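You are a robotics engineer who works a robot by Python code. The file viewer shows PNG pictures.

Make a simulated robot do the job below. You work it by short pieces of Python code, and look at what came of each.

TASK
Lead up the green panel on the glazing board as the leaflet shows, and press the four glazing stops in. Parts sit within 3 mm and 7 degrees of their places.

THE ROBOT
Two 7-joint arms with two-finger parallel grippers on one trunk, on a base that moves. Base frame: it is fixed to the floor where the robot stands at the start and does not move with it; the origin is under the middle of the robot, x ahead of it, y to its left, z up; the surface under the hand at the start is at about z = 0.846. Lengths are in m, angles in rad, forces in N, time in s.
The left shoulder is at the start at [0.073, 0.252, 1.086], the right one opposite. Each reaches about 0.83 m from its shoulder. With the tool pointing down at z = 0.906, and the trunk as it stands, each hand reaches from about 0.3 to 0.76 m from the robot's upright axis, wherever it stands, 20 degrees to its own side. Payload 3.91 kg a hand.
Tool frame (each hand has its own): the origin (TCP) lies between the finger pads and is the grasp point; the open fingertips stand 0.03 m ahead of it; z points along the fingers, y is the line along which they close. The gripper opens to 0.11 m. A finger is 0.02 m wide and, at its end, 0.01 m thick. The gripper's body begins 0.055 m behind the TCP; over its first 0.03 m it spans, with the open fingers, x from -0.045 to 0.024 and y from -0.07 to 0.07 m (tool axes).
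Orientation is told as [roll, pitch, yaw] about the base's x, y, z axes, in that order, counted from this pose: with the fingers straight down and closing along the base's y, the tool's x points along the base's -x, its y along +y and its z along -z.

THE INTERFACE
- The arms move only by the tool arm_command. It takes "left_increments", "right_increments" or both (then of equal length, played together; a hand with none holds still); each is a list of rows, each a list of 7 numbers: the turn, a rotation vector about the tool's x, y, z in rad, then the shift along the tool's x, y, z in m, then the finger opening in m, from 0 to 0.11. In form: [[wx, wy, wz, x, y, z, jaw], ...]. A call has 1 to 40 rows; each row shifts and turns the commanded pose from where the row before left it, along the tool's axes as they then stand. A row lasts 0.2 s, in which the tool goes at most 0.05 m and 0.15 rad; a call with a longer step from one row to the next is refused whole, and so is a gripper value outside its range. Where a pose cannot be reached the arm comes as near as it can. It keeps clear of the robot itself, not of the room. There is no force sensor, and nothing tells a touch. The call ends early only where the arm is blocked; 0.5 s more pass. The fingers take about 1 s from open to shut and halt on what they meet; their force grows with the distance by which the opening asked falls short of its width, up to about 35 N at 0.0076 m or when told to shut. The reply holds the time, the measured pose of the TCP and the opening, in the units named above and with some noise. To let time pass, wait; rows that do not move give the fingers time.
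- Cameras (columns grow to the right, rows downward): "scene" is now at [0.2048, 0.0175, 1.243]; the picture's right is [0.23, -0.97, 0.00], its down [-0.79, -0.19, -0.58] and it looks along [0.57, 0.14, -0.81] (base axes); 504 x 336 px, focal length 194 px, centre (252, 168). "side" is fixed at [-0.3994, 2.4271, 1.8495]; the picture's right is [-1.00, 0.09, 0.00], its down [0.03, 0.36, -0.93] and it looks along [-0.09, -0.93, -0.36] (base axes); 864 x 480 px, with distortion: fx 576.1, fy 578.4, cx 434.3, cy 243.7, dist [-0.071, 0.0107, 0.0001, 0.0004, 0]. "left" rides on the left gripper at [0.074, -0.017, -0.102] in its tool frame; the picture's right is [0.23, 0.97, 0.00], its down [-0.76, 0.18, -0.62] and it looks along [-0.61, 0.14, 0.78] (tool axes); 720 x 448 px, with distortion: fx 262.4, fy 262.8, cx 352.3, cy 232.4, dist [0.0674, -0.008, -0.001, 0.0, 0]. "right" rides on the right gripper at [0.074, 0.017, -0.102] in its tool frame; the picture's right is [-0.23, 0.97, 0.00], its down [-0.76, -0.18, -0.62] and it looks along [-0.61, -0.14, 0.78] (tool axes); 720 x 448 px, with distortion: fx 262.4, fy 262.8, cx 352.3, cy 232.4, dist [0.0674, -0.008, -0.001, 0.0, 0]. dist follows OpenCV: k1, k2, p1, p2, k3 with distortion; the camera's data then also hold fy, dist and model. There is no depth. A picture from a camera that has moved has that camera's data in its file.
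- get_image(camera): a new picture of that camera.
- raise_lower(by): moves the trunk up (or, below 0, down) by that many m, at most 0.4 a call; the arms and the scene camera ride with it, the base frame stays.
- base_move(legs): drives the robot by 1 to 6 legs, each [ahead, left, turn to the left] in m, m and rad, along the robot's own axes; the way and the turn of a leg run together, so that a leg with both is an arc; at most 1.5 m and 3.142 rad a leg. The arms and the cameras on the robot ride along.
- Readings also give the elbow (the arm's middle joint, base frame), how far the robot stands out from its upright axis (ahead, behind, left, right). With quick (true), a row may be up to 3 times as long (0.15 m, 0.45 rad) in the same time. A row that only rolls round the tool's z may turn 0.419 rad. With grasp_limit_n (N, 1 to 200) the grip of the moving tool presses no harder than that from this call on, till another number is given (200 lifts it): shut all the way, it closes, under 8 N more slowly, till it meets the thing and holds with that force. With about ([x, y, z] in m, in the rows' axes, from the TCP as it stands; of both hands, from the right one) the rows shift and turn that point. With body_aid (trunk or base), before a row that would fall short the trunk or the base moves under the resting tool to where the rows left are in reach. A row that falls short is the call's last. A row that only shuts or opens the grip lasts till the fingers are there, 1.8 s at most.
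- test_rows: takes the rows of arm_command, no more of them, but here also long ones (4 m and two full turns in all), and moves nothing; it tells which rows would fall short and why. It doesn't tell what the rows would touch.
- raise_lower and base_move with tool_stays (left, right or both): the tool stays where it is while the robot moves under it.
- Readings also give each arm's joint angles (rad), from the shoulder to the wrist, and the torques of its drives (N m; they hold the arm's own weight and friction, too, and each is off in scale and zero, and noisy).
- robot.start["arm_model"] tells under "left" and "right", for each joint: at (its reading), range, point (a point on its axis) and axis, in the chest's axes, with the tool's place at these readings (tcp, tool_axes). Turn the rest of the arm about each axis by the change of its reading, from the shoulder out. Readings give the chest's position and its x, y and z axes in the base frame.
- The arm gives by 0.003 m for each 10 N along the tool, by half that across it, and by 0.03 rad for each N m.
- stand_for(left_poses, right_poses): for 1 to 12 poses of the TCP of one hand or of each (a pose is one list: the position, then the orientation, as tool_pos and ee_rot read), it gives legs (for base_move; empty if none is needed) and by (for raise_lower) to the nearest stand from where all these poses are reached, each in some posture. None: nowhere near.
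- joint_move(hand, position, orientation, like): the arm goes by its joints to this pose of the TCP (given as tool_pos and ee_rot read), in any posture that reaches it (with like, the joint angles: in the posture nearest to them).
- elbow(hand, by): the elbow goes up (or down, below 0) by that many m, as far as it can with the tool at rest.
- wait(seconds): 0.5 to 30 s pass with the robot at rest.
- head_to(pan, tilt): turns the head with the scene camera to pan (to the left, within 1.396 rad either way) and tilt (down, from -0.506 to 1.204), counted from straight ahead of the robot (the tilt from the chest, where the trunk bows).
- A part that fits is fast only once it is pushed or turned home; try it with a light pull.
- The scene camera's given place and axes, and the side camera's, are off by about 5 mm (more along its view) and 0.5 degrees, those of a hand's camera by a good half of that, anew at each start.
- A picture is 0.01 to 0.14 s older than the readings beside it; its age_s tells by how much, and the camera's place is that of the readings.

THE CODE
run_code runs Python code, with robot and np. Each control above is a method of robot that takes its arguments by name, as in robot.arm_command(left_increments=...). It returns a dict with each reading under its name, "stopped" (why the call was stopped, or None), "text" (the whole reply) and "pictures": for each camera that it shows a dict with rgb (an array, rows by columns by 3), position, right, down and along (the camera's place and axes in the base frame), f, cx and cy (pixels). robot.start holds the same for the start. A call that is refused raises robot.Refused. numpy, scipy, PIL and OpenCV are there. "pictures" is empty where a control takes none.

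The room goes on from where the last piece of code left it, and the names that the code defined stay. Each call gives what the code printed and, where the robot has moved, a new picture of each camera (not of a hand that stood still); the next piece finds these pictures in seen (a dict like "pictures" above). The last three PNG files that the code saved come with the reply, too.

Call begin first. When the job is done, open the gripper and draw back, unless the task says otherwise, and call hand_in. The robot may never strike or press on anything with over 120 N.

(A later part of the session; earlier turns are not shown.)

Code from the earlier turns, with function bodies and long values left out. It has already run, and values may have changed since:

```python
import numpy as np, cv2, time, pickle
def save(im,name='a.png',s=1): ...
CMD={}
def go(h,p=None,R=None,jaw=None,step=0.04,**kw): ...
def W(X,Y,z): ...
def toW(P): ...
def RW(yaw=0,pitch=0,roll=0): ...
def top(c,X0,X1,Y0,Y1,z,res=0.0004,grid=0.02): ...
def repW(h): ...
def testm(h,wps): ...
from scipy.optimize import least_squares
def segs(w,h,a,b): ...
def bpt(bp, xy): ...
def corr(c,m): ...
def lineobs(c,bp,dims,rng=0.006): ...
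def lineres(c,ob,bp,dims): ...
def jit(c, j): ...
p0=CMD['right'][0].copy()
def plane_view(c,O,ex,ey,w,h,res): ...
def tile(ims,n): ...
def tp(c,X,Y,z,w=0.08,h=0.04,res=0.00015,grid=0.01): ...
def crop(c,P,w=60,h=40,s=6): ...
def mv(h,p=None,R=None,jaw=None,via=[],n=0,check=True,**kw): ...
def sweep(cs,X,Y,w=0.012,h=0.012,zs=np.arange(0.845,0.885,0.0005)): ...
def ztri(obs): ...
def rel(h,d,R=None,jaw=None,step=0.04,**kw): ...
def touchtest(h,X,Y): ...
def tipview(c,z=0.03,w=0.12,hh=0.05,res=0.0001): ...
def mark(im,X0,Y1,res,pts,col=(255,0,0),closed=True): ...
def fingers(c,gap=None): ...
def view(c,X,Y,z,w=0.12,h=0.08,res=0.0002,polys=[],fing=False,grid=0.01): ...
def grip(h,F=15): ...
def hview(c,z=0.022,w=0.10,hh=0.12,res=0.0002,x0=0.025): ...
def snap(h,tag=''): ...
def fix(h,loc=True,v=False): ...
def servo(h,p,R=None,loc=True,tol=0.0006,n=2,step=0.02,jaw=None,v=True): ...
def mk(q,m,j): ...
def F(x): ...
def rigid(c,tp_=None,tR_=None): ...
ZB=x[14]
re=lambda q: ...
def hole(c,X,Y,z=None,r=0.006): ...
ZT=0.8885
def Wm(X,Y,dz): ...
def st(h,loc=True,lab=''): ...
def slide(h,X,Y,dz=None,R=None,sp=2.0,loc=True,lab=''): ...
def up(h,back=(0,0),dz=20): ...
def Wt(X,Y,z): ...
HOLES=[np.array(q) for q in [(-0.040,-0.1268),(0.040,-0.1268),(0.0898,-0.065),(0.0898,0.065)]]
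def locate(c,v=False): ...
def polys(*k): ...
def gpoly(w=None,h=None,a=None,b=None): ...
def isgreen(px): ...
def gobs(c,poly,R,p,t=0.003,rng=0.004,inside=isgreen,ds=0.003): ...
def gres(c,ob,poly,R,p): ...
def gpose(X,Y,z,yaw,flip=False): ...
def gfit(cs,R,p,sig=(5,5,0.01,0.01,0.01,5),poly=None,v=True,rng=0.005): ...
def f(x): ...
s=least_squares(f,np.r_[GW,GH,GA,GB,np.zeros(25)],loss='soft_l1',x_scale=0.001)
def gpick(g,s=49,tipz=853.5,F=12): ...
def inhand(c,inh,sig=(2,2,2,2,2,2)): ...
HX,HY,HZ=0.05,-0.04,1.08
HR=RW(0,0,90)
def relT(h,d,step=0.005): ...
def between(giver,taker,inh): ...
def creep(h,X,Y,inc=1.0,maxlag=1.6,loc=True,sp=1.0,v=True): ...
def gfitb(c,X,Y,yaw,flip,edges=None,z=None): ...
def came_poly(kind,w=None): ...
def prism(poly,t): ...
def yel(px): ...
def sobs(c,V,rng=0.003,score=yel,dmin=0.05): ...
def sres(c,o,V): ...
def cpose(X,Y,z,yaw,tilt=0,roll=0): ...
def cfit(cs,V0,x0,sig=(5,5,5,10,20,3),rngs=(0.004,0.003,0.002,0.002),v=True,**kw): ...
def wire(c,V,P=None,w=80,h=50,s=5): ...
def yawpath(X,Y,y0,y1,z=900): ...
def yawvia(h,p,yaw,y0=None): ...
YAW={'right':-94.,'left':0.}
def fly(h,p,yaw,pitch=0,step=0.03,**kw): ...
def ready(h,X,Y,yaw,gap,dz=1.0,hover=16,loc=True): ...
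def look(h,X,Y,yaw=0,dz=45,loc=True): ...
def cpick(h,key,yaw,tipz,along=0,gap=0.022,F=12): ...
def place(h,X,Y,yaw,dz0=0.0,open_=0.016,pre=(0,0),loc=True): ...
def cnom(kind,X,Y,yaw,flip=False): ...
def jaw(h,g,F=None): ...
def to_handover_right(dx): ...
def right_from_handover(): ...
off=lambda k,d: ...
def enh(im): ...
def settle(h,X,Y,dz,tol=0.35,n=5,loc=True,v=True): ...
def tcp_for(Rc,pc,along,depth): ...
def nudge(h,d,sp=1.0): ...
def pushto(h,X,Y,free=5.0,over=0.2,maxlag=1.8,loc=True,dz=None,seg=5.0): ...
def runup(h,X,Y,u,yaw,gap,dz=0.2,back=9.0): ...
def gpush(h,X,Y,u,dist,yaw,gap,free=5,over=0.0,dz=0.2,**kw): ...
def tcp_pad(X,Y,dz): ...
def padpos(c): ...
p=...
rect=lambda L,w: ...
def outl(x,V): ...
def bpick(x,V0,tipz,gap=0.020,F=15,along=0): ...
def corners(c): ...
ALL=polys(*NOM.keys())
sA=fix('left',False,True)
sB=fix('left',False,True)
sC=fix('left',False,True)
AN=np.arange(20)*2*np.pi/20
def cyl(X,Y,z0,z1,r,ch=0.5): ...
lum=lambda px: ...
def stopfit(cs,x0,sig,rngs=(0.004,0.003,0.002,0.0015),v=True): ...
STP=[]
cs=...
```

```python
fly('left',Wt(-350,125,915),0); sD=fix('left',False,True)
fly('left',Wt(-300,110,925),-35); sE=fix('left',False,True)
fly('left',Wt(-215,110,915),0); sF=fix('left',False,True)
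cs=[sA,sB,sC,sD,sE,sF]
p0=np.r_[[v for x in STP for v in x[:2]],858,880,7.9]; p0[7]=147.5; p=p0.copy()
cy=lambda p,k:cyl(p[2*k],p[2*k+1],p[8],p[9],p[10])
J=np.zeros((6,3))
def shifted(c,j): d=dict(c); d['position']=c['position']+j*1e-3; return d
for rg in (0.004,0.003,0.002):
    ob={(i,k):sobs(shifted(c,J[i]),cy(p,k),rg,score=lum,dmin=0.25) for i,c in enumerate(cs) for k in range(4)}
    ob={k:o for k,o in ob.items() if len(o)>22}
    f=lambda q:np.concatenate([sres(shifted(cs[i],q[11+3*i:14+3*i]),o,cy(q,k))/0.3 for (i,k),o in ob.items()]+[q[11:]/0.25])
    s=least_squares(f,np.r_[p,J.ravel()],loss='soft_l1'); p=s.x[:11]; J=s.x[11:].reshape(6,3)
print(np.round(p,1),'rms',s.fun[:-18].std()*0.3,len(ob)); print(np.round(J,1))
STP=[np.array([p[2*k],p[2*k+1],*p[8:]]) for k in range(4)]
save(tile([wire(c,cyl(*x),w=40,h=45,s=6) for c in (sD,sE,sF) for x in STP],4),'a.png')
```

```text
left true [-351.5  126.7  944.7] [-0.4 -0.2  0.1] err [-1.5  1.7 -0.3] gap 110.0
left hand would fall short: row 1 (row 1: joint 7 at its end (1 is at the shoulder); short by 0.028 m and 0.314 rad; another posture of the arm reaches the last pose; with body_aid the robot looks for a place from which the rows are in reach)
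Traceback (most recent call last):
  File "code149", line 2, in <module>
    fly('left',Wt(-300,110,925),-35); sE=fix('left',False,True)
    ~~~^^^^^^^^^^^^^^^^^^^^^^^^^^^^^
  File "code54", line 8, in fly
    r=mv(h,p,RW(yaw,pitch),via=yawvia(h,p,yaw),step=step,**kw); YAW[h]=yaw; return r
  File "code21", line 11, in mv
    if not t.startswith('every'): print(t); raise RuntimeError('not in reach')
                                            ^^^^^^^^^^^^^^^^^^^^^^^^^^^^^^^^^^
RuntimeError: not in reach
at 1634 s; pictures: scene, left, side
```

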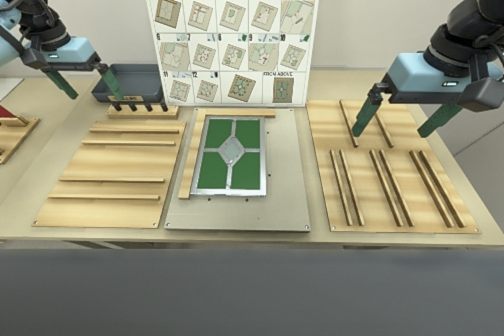

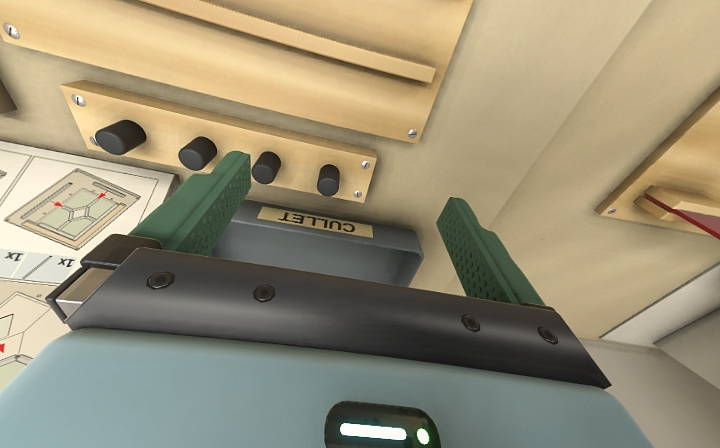

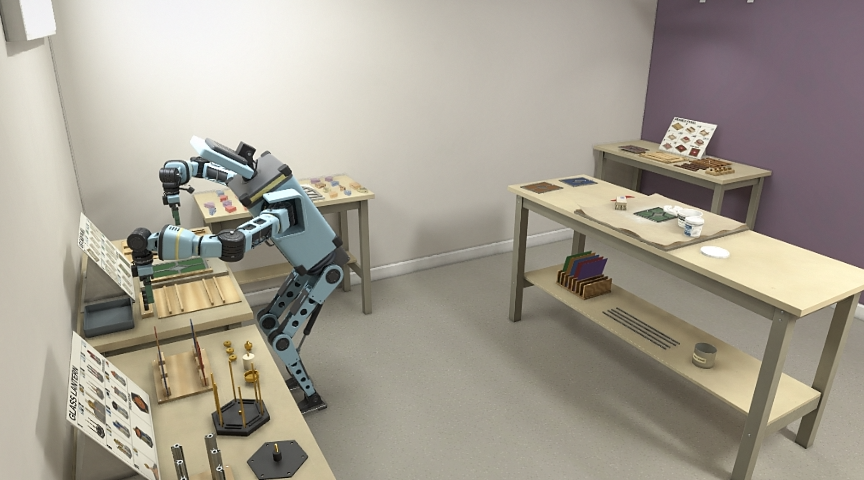

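```python
fly('left',Wt(-215,110,915),0); sF=fix('left',False,True)
cs=[sA,sB,sC,sD,sF]; n=len(cs)
p0=np.r_[[v for x in STP for v in x[:2]],858,880,7.9]; p0[7]=147.5; p=p0.copy()
cy=lambda p,k:cyl(p[2*k],p[2*k+1],p[8],p[9],p[10])
J=np.zeros((n,3))
def shifted(c,j): d=dict(c); d['position']=c['position']+j*1e-3; return d
for rg in (0.004,0.003,0.002):
    ob={(i,k):sobs(shifted(c,J[i]),cy(p,k),rg,score=lum,dmin=0.25) for i,c in enumerate(cs) for k in range(4)}
    ob={k:o for k,o in ob.items() if len(o)>22}
    f=lambda q:np.concatenate([sres(shifted(cs[i],q[11+3*i:14+3*i]),o,cy(q,k))/0.3 for (i,k),o in ob.items()]+[q[11:]/0.25])
    s=least_squares(f,np.r_[p,J.ravel()],loss='soft_l1'); p=s.x[:11]; J=s.x[11:].reshape(n,3)
print(np.round(p,1),'rms',s.fun[:-3*n].std()*0.3,len(ob)); print(np.round(J,1))
STP=[np.array([p[2*k],p[2*k+1],*p[8:]]) for k in range(4)]
save(tile([wire(c,cyl(*x),w=40,h=45,s=6) for c in (sD,sF) for x in STP],4),'a.png')
```

```text
left true [-213.4  110.1  946.7] [0.1 0.2 0.4] err [1.6 0.1 1.7] gap 110.0
[-337.9  146.5 -293.   146.5 -248.   146.5 -203.   146.6  858.7  880.2    7.9] rms 0.0801269030842961 16
[[ 0.5  0.3  0.8]
 [-0.1 -0.  -0.1]
 [-0.  -0.6 -0.2]
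 [-0.2  0.1  0. ]
 [ 0.  -0.  -0. ]]
at 1636 s; pictures: scene, left, side, a.png
```

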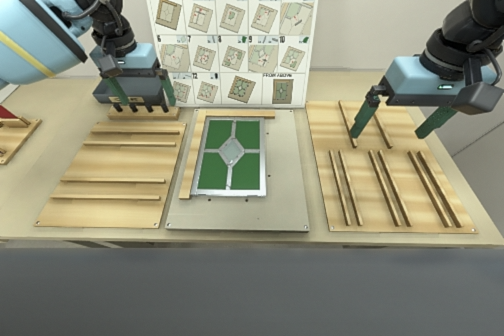

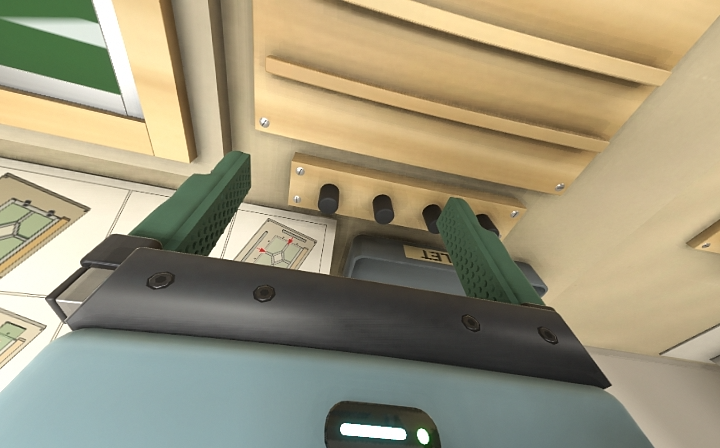

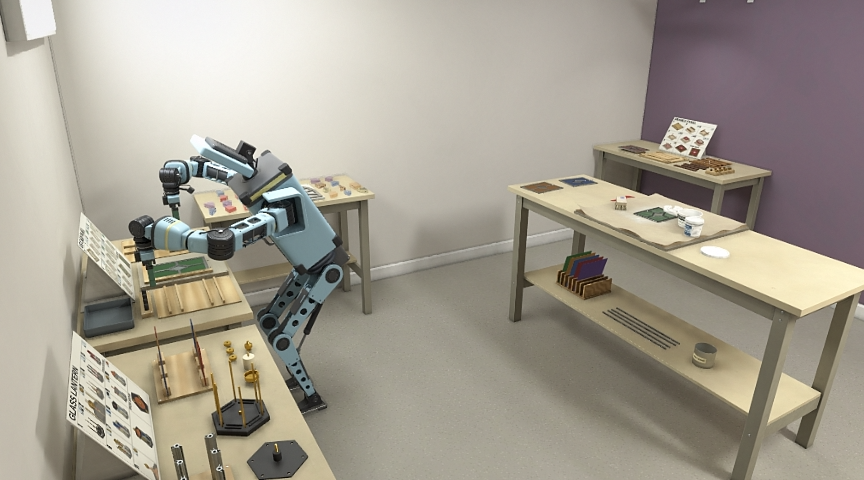

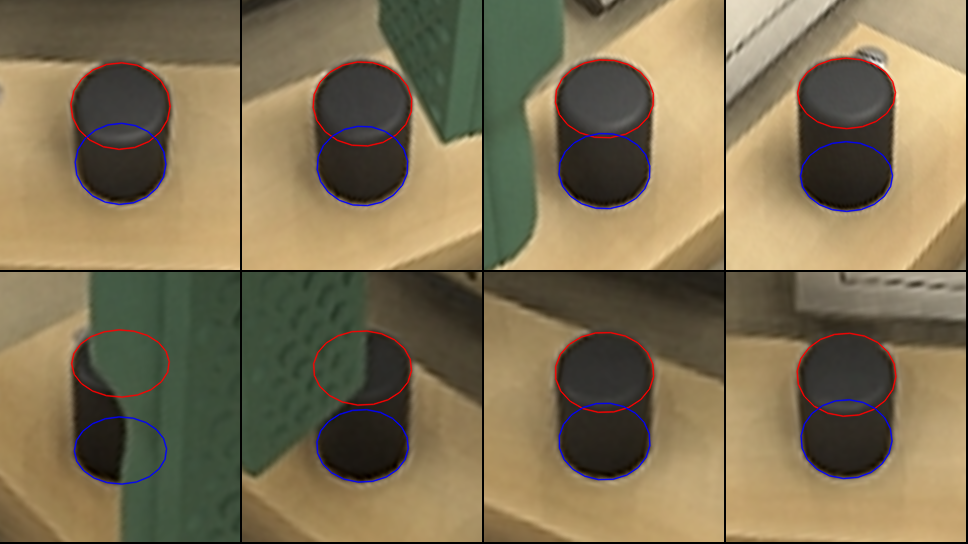

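```python
print(HOLES)
for k,yaw in ((0,0),(1,0),(2,90),(3,90)):
    X,Y=HOLES[k]*1e3
    print(k,testm('left',[(Wm(-100,-20,60),RW(0)),(Wm(X,Y,40),RW(yaw/2)),(Wm(X,Y,30),RW(yaw)),(Wm(X,Y,5),RW(yaw))])[:200])
def spick(k,tipz=868.0,F=30):
    h='left'; x=STP[k]; X,Y=x[:2]
    fly(h,Wt(X,Y-15,915),0); jaw(h,0.034,F=F)
    go(h,Wt(X,Y,900),step=0.012,v=False)
    c=servo(h,Wt(X,Y,886),RW(0),loc=False,n=1)
    x=stopfit([c],x,sig=(1.5,1.5,0.01,0.01,0.01),rngs=(0.003,0.002)); X,Y=x[:2]
    CMD[h]=(c['tp'],CMD[h][1]); go(h,Wt(X,Y,tipz),step=0.005,v=False)
    for i in range(4):
        c0=fix(h,False); x=stopfit([c0],STP[k],sig=(1.5,1.5,0.01,0.01,0.01),rngs=(0.003,0.002),v=False)
        e=np.r_[x[:2],tipz+30]-toW(c0['tp'])*1e3; print('stop rel. to TCP',np.round(e,1))
        if abs(e[0])<0.6 and abs(e[1])<1.0: break
        rel(h,(0.7*e[0],0.7*e[1],0),step=0.002)
    grip(h,F); c1=fix(h,False,True)
    rel(h,(0,0,4),step=0.002); c2=fix(h,False,True)
    rel(h,(0,0,24),step=0.004); c3=fix(h,False,True)
    return c0,c1,c2,c3
pk=spick(2)
def tcrop(c,z=0.03,w=44,h=50,s=6): return crop(c,c['tp']+c['tR']@np.array([0,0,z]),w,h,s)
save(tile([tcrop(c) for c in pk],4),'a.png')
```

```text
[array([-0.04  , -0.1268]), array([ 0.04  , -0.1268]), array([ 0.0898, -0.065 ]), array([0.0898, 0.065 ])]
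0 every row is in reach
1 every row is in reach
2 every row is in reach
3 every row is in reach
left servo [-247.4  146.1  915.9] [ 0.   0.  -0.3] err [ 0.6 -0.4 -0.1] it 1 gap 34.1
[-247.6  146.7  858.7  880.2    7.9] [35] rms 0.06
stop rel. to TCP [ 0.6 -0.2  0.7]
grip gap 14.5 None
left true [-248.1  146.7  897.3] [-0.   0.1 -0.3] err [-0.4 -0.  -0.7] gap 14.5
left true [-248.5  146.7  901.4] [ 0.   0.1 -0.3] err [-0.9  0.  -0.6] gap 14.5
left true [-247.4  147.9  925.8] [-0.   0.1 -0.3] err [ 0.3  1.3 -0.2] gap 14.5
at 1645 s; pictures: scene, left, side, a.png
```

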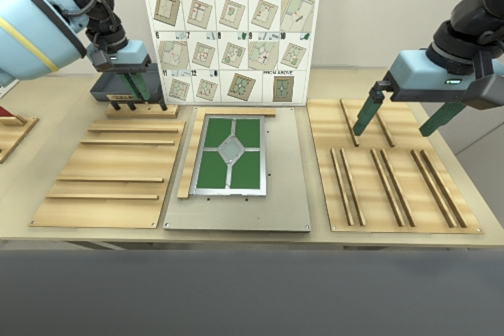

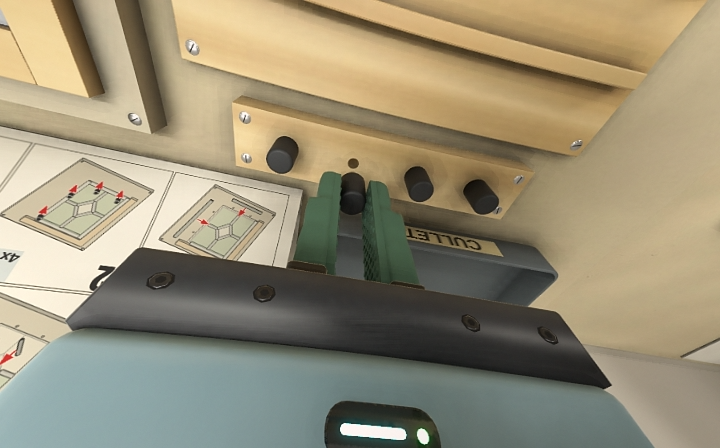

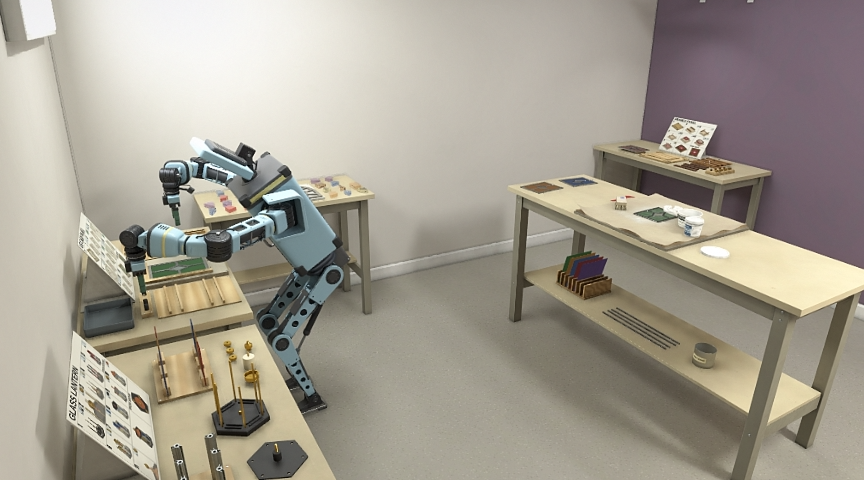

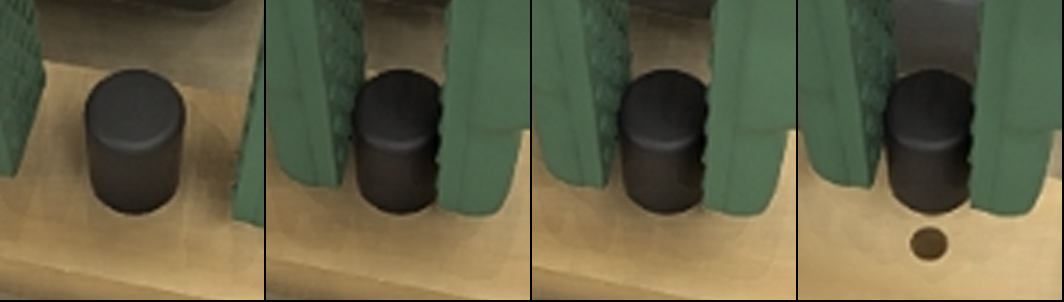

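```python
fly('left',Wt(-240,90,930),0,step=0.02)
fly('left',Wt(-100,-80,990),0)
jaw('right',0.012)
mv('right',W(0.14,HY,1.02),HR,via=[(W(0.24,HY,1.03),RW(0,0,45))])
fly('left',Wt(70,HY*1e3-50,1022),0,step=0.02)
a=fix('left',False,True); b=fix('right',False,True)
P=a['tp']+a['tR']@np.array([0,0,0.035])
im=crop(b,P,50,50,14).copy()
print(np.round(toW(b['position'])*1e3,1),np.round(toW(P)*1e3,1))
for mm in range(-25,26,5):
    cv2.line(im,(0,int((25+mm)*14)),(12,int((25+mm)*14)),(255,0,0),1); cv2.putText(im,str(35+mm),(14,int((25+mm)*14)+4),0,0.45,(255,0,0),1)
    cv2.line(im,(int((25+mm)*14),0),(int((25+mm)*14),12),(255,0,0),1)
save(im,'a.png')
```

```text
left true [  69.5  -89.4 1051.6] [-0.4  0.3 -0.1] err [-0.5  0.6 -0.4] gap 14.5
right true [ 139.7  -38.7 1018.3] [ 0.1  0.2 90. ] err [-0.3  1.3 -1.7] gap 12.0
[ 238.  -111.3 1033.9] [  69.6  -89.5 1016.6]
at 1658 s; pictures: scene, right, left, side, a.png
```

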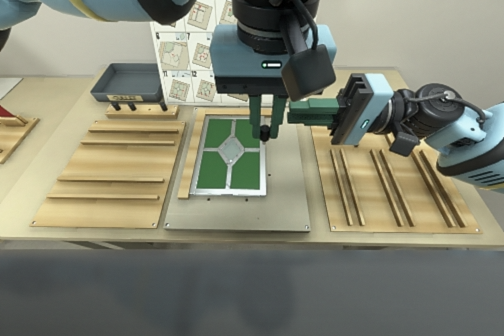

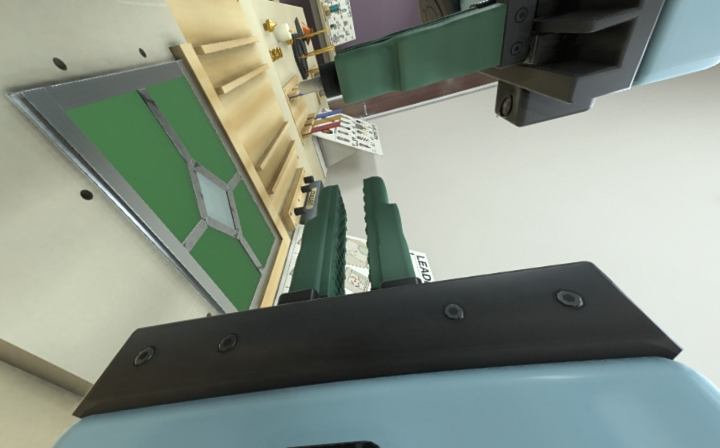

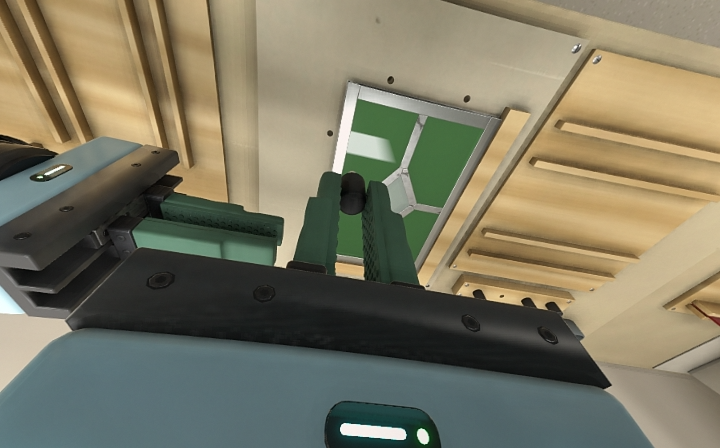

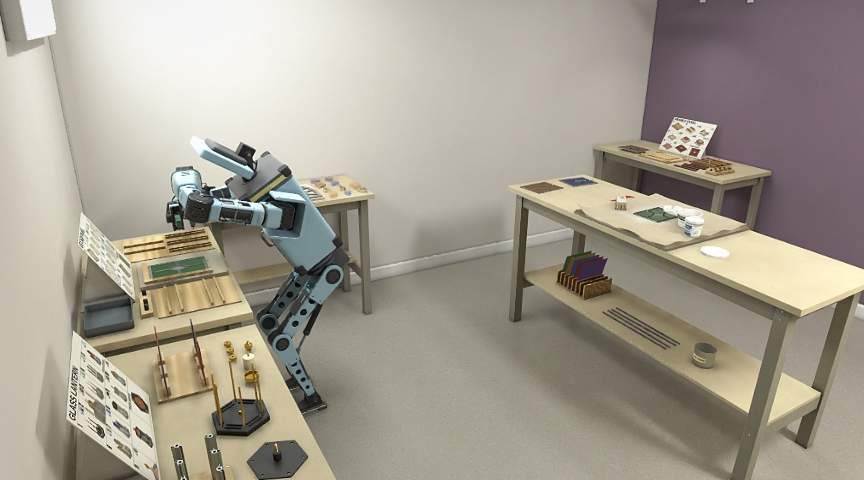

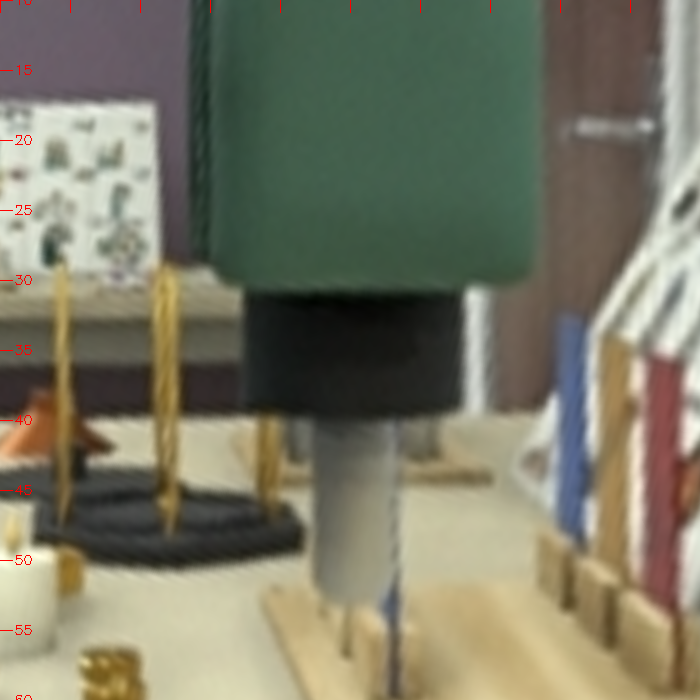

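```python
fly('left',Wt(-40,-110,1000),0,step=0.02)
mv('right',W(0.30,-0.04,1.0),RW(0),via=[(W(0.16,HY,1.03),HR),(W(0.24,HY,1.05),RW(0,0,40))]); YAW['right']=0.
jaw('right',0.11)
def shover(k,yaw,dz=36):
    h='left'; X,Y=HOLES[k]*1e3
    fly(h,Wm(X,Y,dz+14),yaw,step=0.025)
    c=servo(h,Wm(X,Y,dz),RW(yaw),n=1,step=0.008)
    c=settle(h,X,Y,dz,tol=0.4)
    c=locate(snap(h),v=True); print(hole(c,*HOLES[k]))
    return c
c=shover(0,0)
save(tile([tcrop(c,0.045,70,70,7),tcrop(pk[3],0.045,70,70,7)],2),'a.png')
```

```text
left servo [ -39.4 -125.2  922.5] [0.3 0.  0.3] err [ 0.6  1.6 -2. ] it 1 gap 14.5
settle [-0.38  0.09 -0.12] 2
locate n 0 1 d [-0.64  0.32 -0.14] [0.   0.   0.01]
None
at 1668 s; pictures: scene, right, left, side, a.png
```

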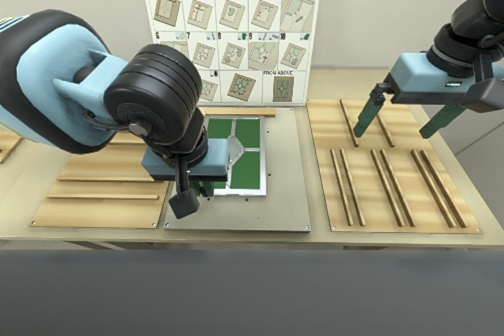

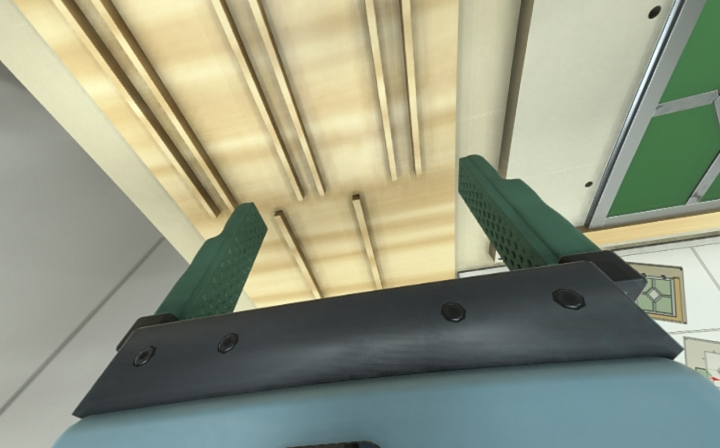

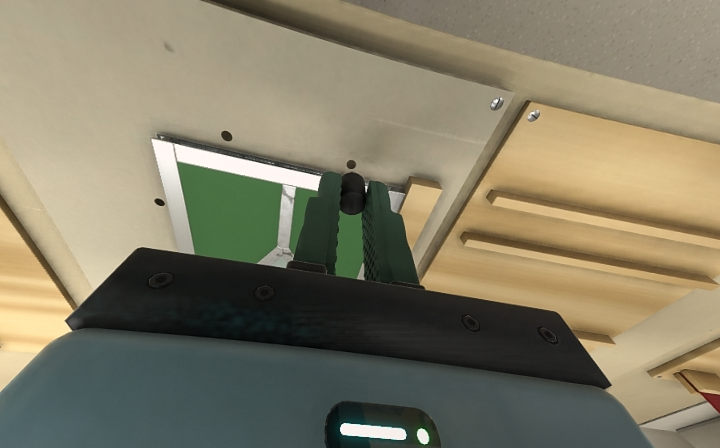

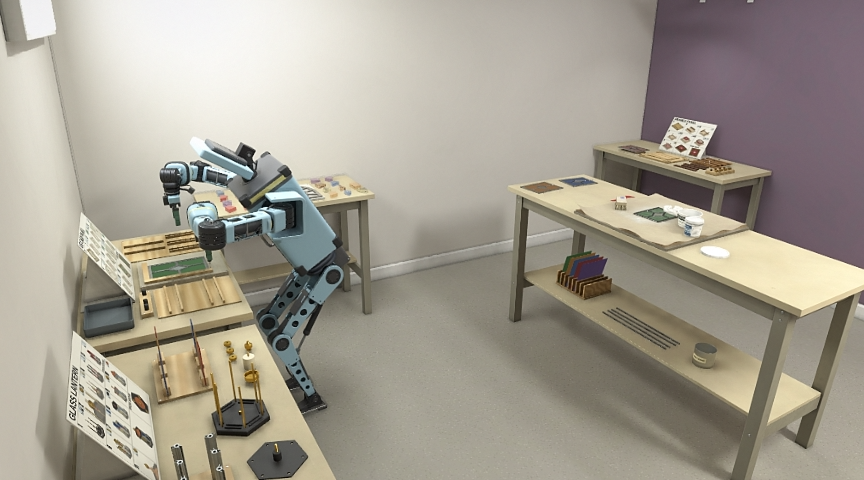

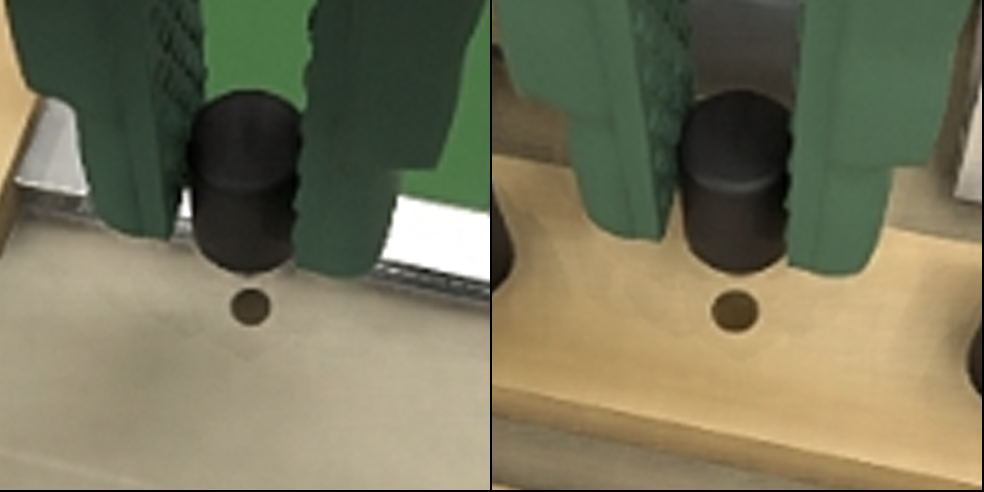

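```python
from scipy import ndimage as ndi
def hole(c,X,Y,z=None,r=0.007):
    z=ZB if z is None else z
    g=top(c,X-r,X+r,Y-r,Y+r,z,0.0001,0).astype(float).mean(2); n=g.shape[0]
    bg=np.percentile(g,70); lo=np.percentile(g[n//2-25:n//2+25,n//2-25:n//2+25],20)
    if bg<60 or lo>0.65*bg: return None
    L,k=ndi.label(g<(bg+lo)/2); best=None
    for i in range(1,k+1):
        m=L==i; a=m.sum()
        if not 2200<a<4500 or m[0].any() or m[-1].any() or m[:,0].any() or m[:,-1].any(): continue
        v,u=np.nonzero(m); ev=np.linalg.eigvalsh(np.cov(u,v))
        if ev[1]/ev[0]>1.35: continue
        best=(X-r+(u.mean()+0.0)*1e-4,Y+r-(v.mean()+0.0)*1e-4,2*np.sqrt(a/np.pi)*1e-4)
    return best
c=snap('left')
for k in range(4): 
    q=hole(c,*HOLES[k]); print(k,None if q is None else np.round(np.array(q)*1e3,2))
print(np.round(toW(c['tp'])*1e3,1))
q=hole(pk[3],STP[2][0]*1e-3,STP[2][1]*1e-3,z=0.8585); print(np.round(np.array(q)*1e3,2),np.round(toW(pk[3]['tp'])*1e3,1))
```

```text
0 [ -38.97 -127.05    6.37]
1 [  40.89 -126.91    6.43]
2 [ 90.6  -65.21   6.38]
3 None
[ -39.7 -127.   924.5]
[-247.35  147.37    7.4 ] [-247.4  147.9  925.8]
at 1668 s; pictures: none, as the robot has not moved
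```

```python
def pinerr(k,c,ox=0.2):
    q=hole(c,*HOLES[k])
    if q is None: return None
    pin=toW(c['tp']+c['tR']@np.array([ox*1e-3,0,0.053]))
    return (np.array(q[:2])-pin[:2])*1e3
def centre(k,ox=0.2,tol=0.35,n=7):
    for i in range(n):
        c=snap('left'); e=pinerr(k,c,ox); assert e is not None; print('pin->hole',np.round(e,2),'z %.1f'%((c['tp'][2]-ZT)*1e3))
        if np.abs(e).max()<tol: break
        rel('left',(0.8*e[0],0.8*e[1],0),step=0.002)
    return c
def downto(dz,lab=''):
    p=CMD['left'][0].copy(); p[2]=ZT+dz*1e-3; go('left',p,step=0.002,v=False); return st('left',True,'z%.1f'%dz)
c=centre(0)
ims=[]
for dz in (30,25,22,20):
    c=downto(dz); ims.append(tcrop(c,0.04,50,55,5))
save(tile(ims,4),'a.png')
```

```text
pin->hole [0.92 0.15] z 36.0
pin->hole [-0.07  0.73] z 38.2
pin->hole [0.04 0.19] z 36.2
z30.0 left tip (-39.8 -126.1 28.4) lag (0.2 1.1 -1.6) ypr [0.3 0.  0.1] gap 14.5
z25.0 left tip (-40.2 -126.6 24.0) lag (-0.1 0.6 -1.0) ypr [0.3 0.  0.2] gap 14.5
z22.0 left tip (-39.8 -126.8 20.6) lag (0.2 0.4 -1.4) ypr [0.3 0.1 0.2] gap 14.5
z20.0 left tip (-39.7 -126.4 18.4) lag (0.3 0.8 -1.6) ypr [0.3 0.2 0.2] gap 14.5
at 1672 s; pictures: scene, left, side, a.png
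```

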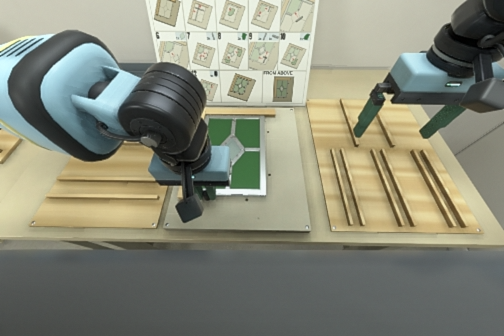

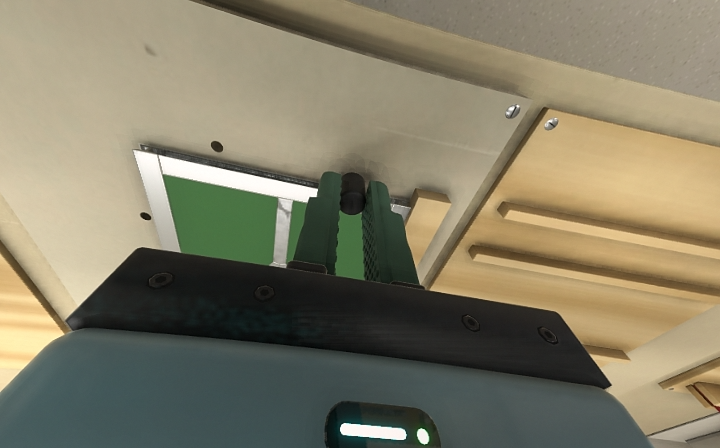

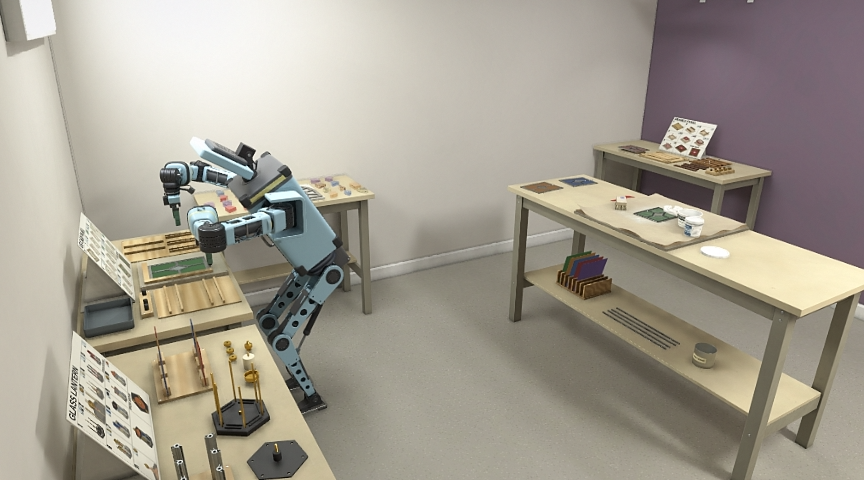

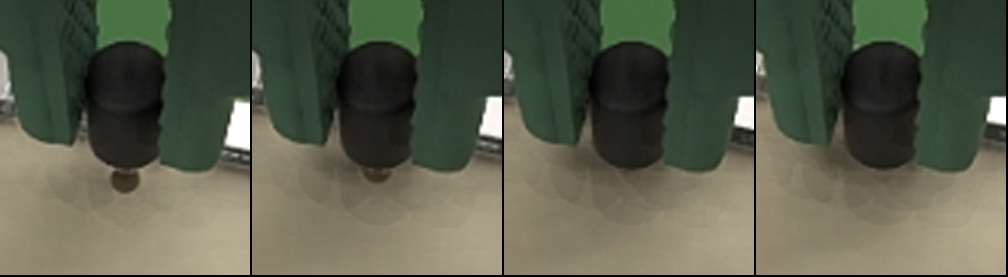

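```python
ims=[]
for dz in (17,15,13,11,9.5,8,6.5):
    c=downto(dz); ims.append(tcrop(c,0.04,50,55,5))
    if (c['tp'][2]-CMD['left'][0][2])>0.004: break
save(tile(ims,4),'a.png')
```

```text
z17.0 left tip (-39.8 -126.6 15.3) lag (0.2 0.6 -1.7) ypr [0.4 0.1 0.1] gap 14.5
z15.0 left tip (-39.8 -126.8 13.4) lag (0.2 0.4 -1.6) ypr [0.3 0.  0.2] gap 14.5
z13.0 left tip (-39.9 -126.4 11.3) lag (0.1 0.8 -1.7) ypr [0.3 0.1 0.1] gap 14.5
z11.0 left tip (-40.4 -126.8 9.2) lag (-0.3 0.4 -1.8) ypr [0.3 0.1 0.1] gap 14.5
z9.5 left tip (-40.3 -127.0 9.0) lag (-0.3 0.2 -0.5) ypr [ 0.3 -0.   0.1] gap 14.5
z8.0 left tip (-40.3 -127.2 9.1) lag (-0.3 -0.0 1.1) ypr [ 0.3 -0.1  0.1] gap 14.5
z6.5 left tip (-40.3 -127.2 9.1) lag (-0.2 -0.0 2.6) ypr [ 0.3 -0.1  0.2] gap 14.5
at 1676 s; pictures: scene, left, side, a.png
```

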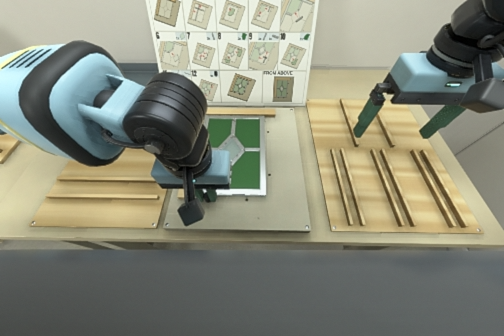

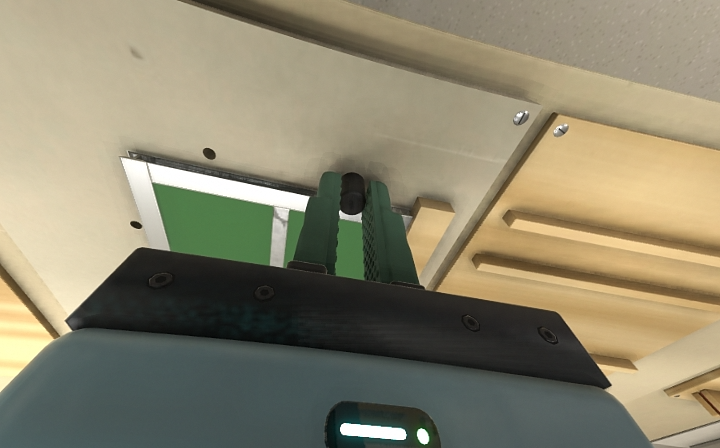

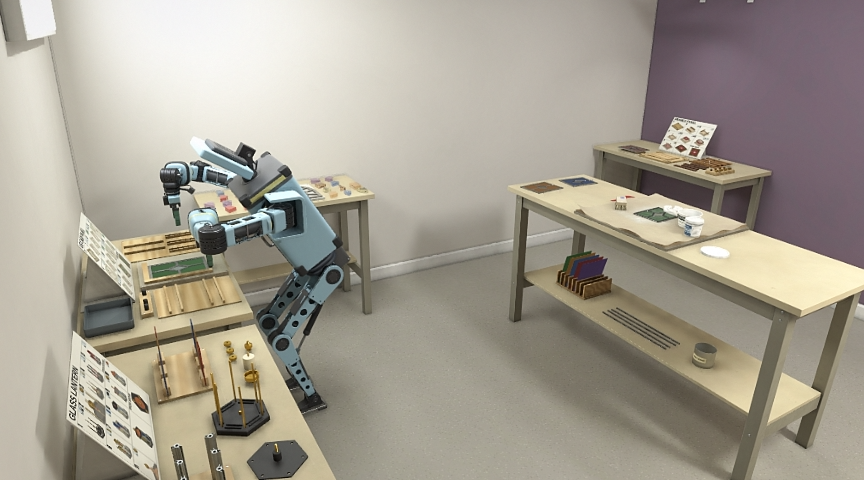

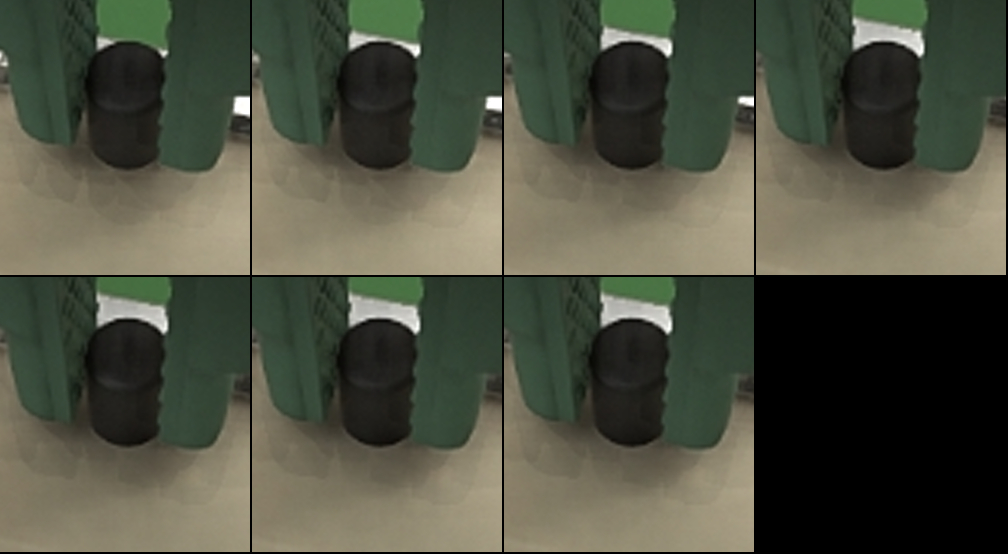

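```python
ims=[]
for dz in (5,3.5,2.2):
    c=downto(dz); ims.append(tcrop(c,0.04,50,55,5))
for dz in (7,10,11.5,12.5):
    c=downto(dz); ims.append(tcrop(c,0.04,50,55,5))
save(tile(ims,4),'a.png')
```

```text
z5.0 left tip (-40.3 -127.2 9.0) lag (-0.2 -0.0 4.0) ypr [ 0.3 -0.1  0.2] gap 14.5
z3.5 left tip (-40.3 -127.1 9.1) lag (-0.3 0.1 5.6) ypr [ 0.3 -0.1  0.2] gap 14.5
z2.2 left tip (-40.3 -127.1 9.0) lag (-0.2 0.1 6.8) ypr [ 0.3 -0.1  0.2] gap 14.5
z7.0 left tip (-40.3 -127.1 9.0) lag (-0.3 0.1 2.0) ypr [ 0.2 -0.1  0.2] gap 14.5
z10.0 left tip (-40.3 -127.1 9.1) lag (-0.3 0.1 -0.9) ypr [0.3 0.  0.2] gap 14.5
z11.5 left tip (-40.2 -127.2 8.9) lag (-0.2 0.0 -2.6) ypr [ 0.3 -0.1  0.2] gap 14.5
z12.5 left tip (-40.3 -127.2 9.0) lag (-0.3 0.0 -3.5) ypr [ 0.3 -0.1  0.2] gap 14.5
at 1679 s; pictures: scene, side, a.png
```

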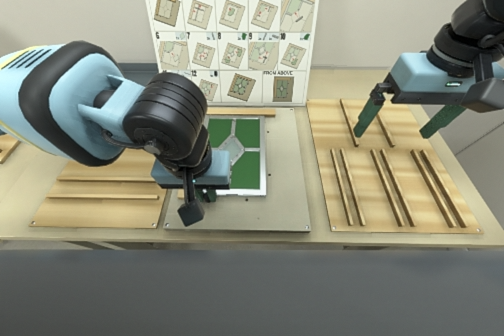

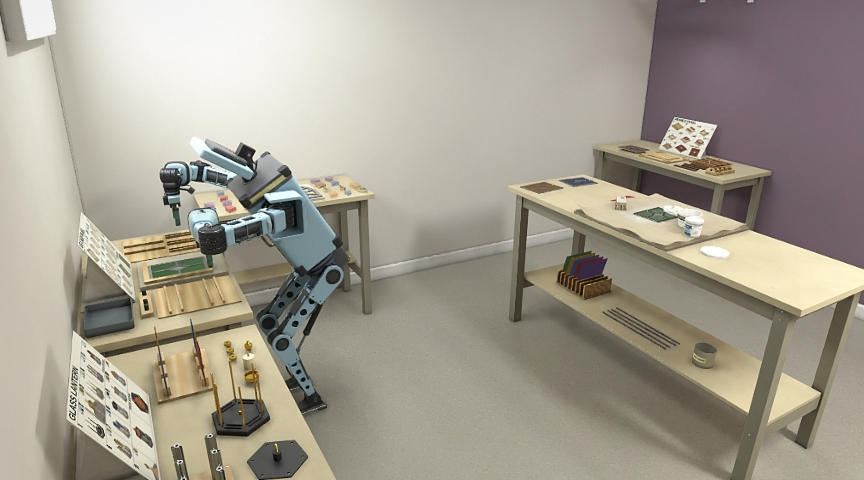

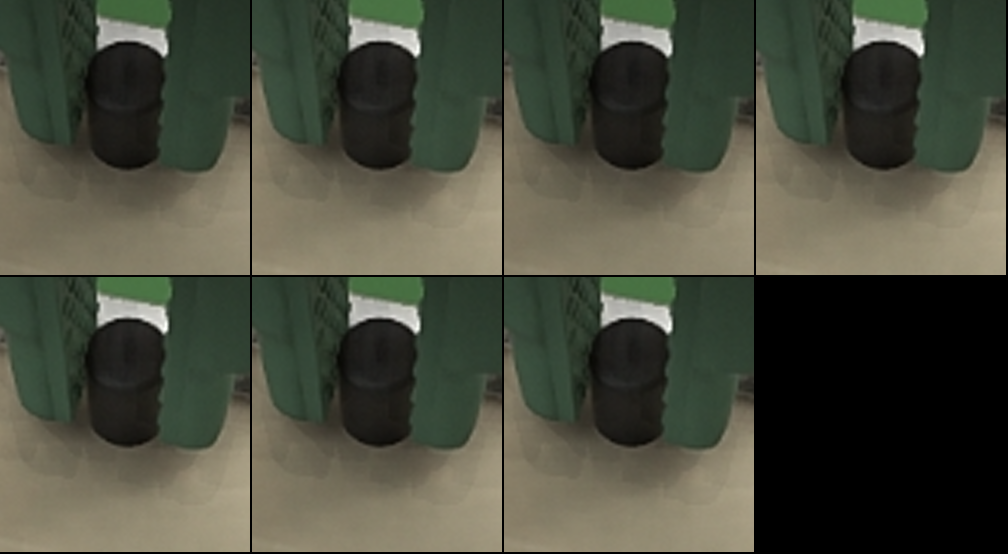

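```python
for dz in (13.5,9,4.5,10.5):
    c=downto(dz)
jaw('left',0.034); c1=st('left')
rel('left',(0,0,30),step=0.008); HFREE={1,2,3}
c=look('left',-20,-130,0,40)
x=stopfit([c],(-40,-126.8,ZB*1e3,ZB*1e3+21.5,7.9),sig=(2,0.3,2,2,0.01))
save(tile([wire(c,cyl(*x),w=40,h=45,s=8),crop(c,W(-0.04,-0.1268,ZB+0.01),40,45,8)],2),'a.png')
```

```text
z13.5 left tip (-40.4 -127.1 9.1) lag (-0.3 0.1 -4.4) ypr [0.2 0.  0.2] gap 14.5
z9.0 left tip (-40.3 -127.1 9.0) lag (-0.3 0.1 0.0) ypr [0.3 0.  0.2] gap 14.5
z4.5 left tip (-40.2 -127.1 8.9) lag (-0.2 0.1 4.4) ypr [ 0.3 -0.2  0.2] gap 14.5
z10.5 left tip (-40.3 -126.9 8.9) lag (-0.3 0.3 -1.6) ypr [0.2 0.  0.2] gap 14.5
 left tip (-40.2 -126.4 9.1) lag (-0.2 0.9 -1.4) ypr [ 0.3 -0.   0.2] gap 33.4
[ -39.8 -126.9  858.5  880.1    7.9] [32] rms 0.10
at 1685 s; pictures: scene, left, side, a.png
```

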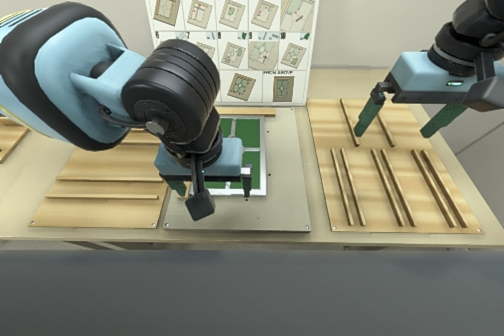

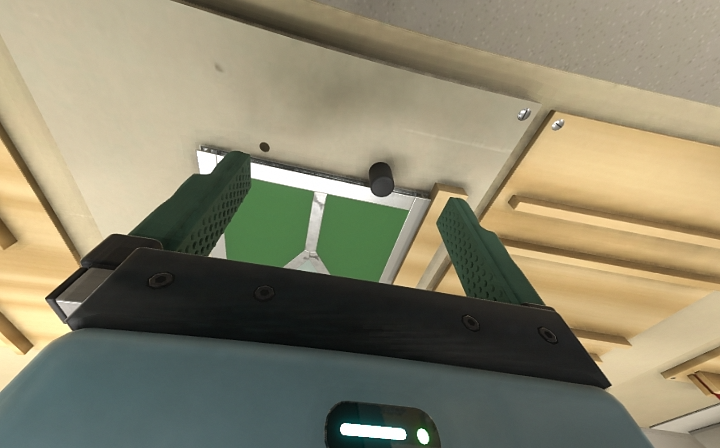

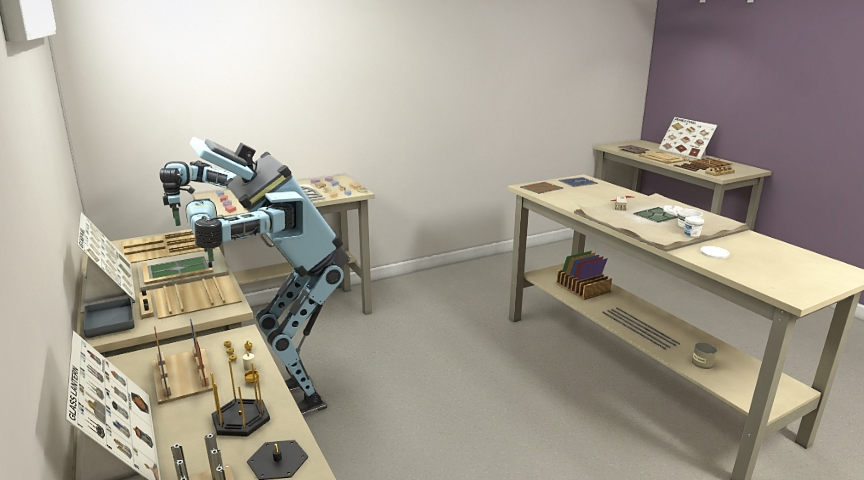

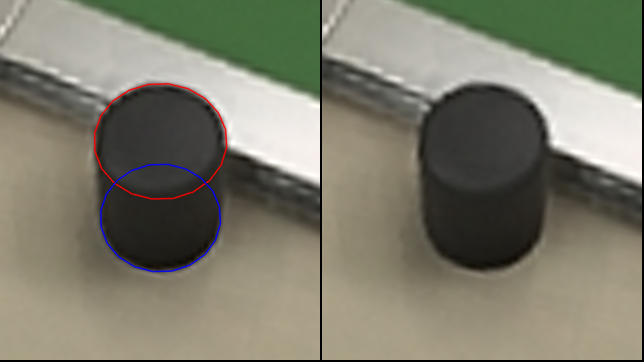

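```python
c=look('left',-35,-60,0,85)
save(view(c,0.0,-0.03,ZB+0.007,0.22,0.24,0.00028,ALL),'b.png')
fly('left',Wt(-200,40,940),0)
pk=spick(1)
save(tile([tcrop(c) for c in pk],4),'a.png')
```

```text
left servo [-293.4  146.6  916.4] [ 0.2 -0.1  0.1] err [-0.5  0.2  0.4] it 1 gap 33.8
[-293.   146.1  858.7  880.2    7.9] [34] rms 0.07
stop rel. to TCP [ 1.3  0.7 -1.8]
stop rel. to TCP [ 0.  -0.2 -2.1]
grip gap 14.5 None
left true [-292.7  145.6  900. ] [ 0.2 -0.1  0.1] err [-0.6 -1.   2. ] gap 14.5
left true [-292.3  146.   903.5] [ 0.2 -0.2 -0. ] err [-0.2 -0.6  1.5] gap 14.5
left true [-293.   146.2  927.7] [ 0.2 -0.1  0.1] err [-0.9 -0.4  1.7] gap 14.5
at 1699 s; pictures: scene, left, side, b.png, a.png
```

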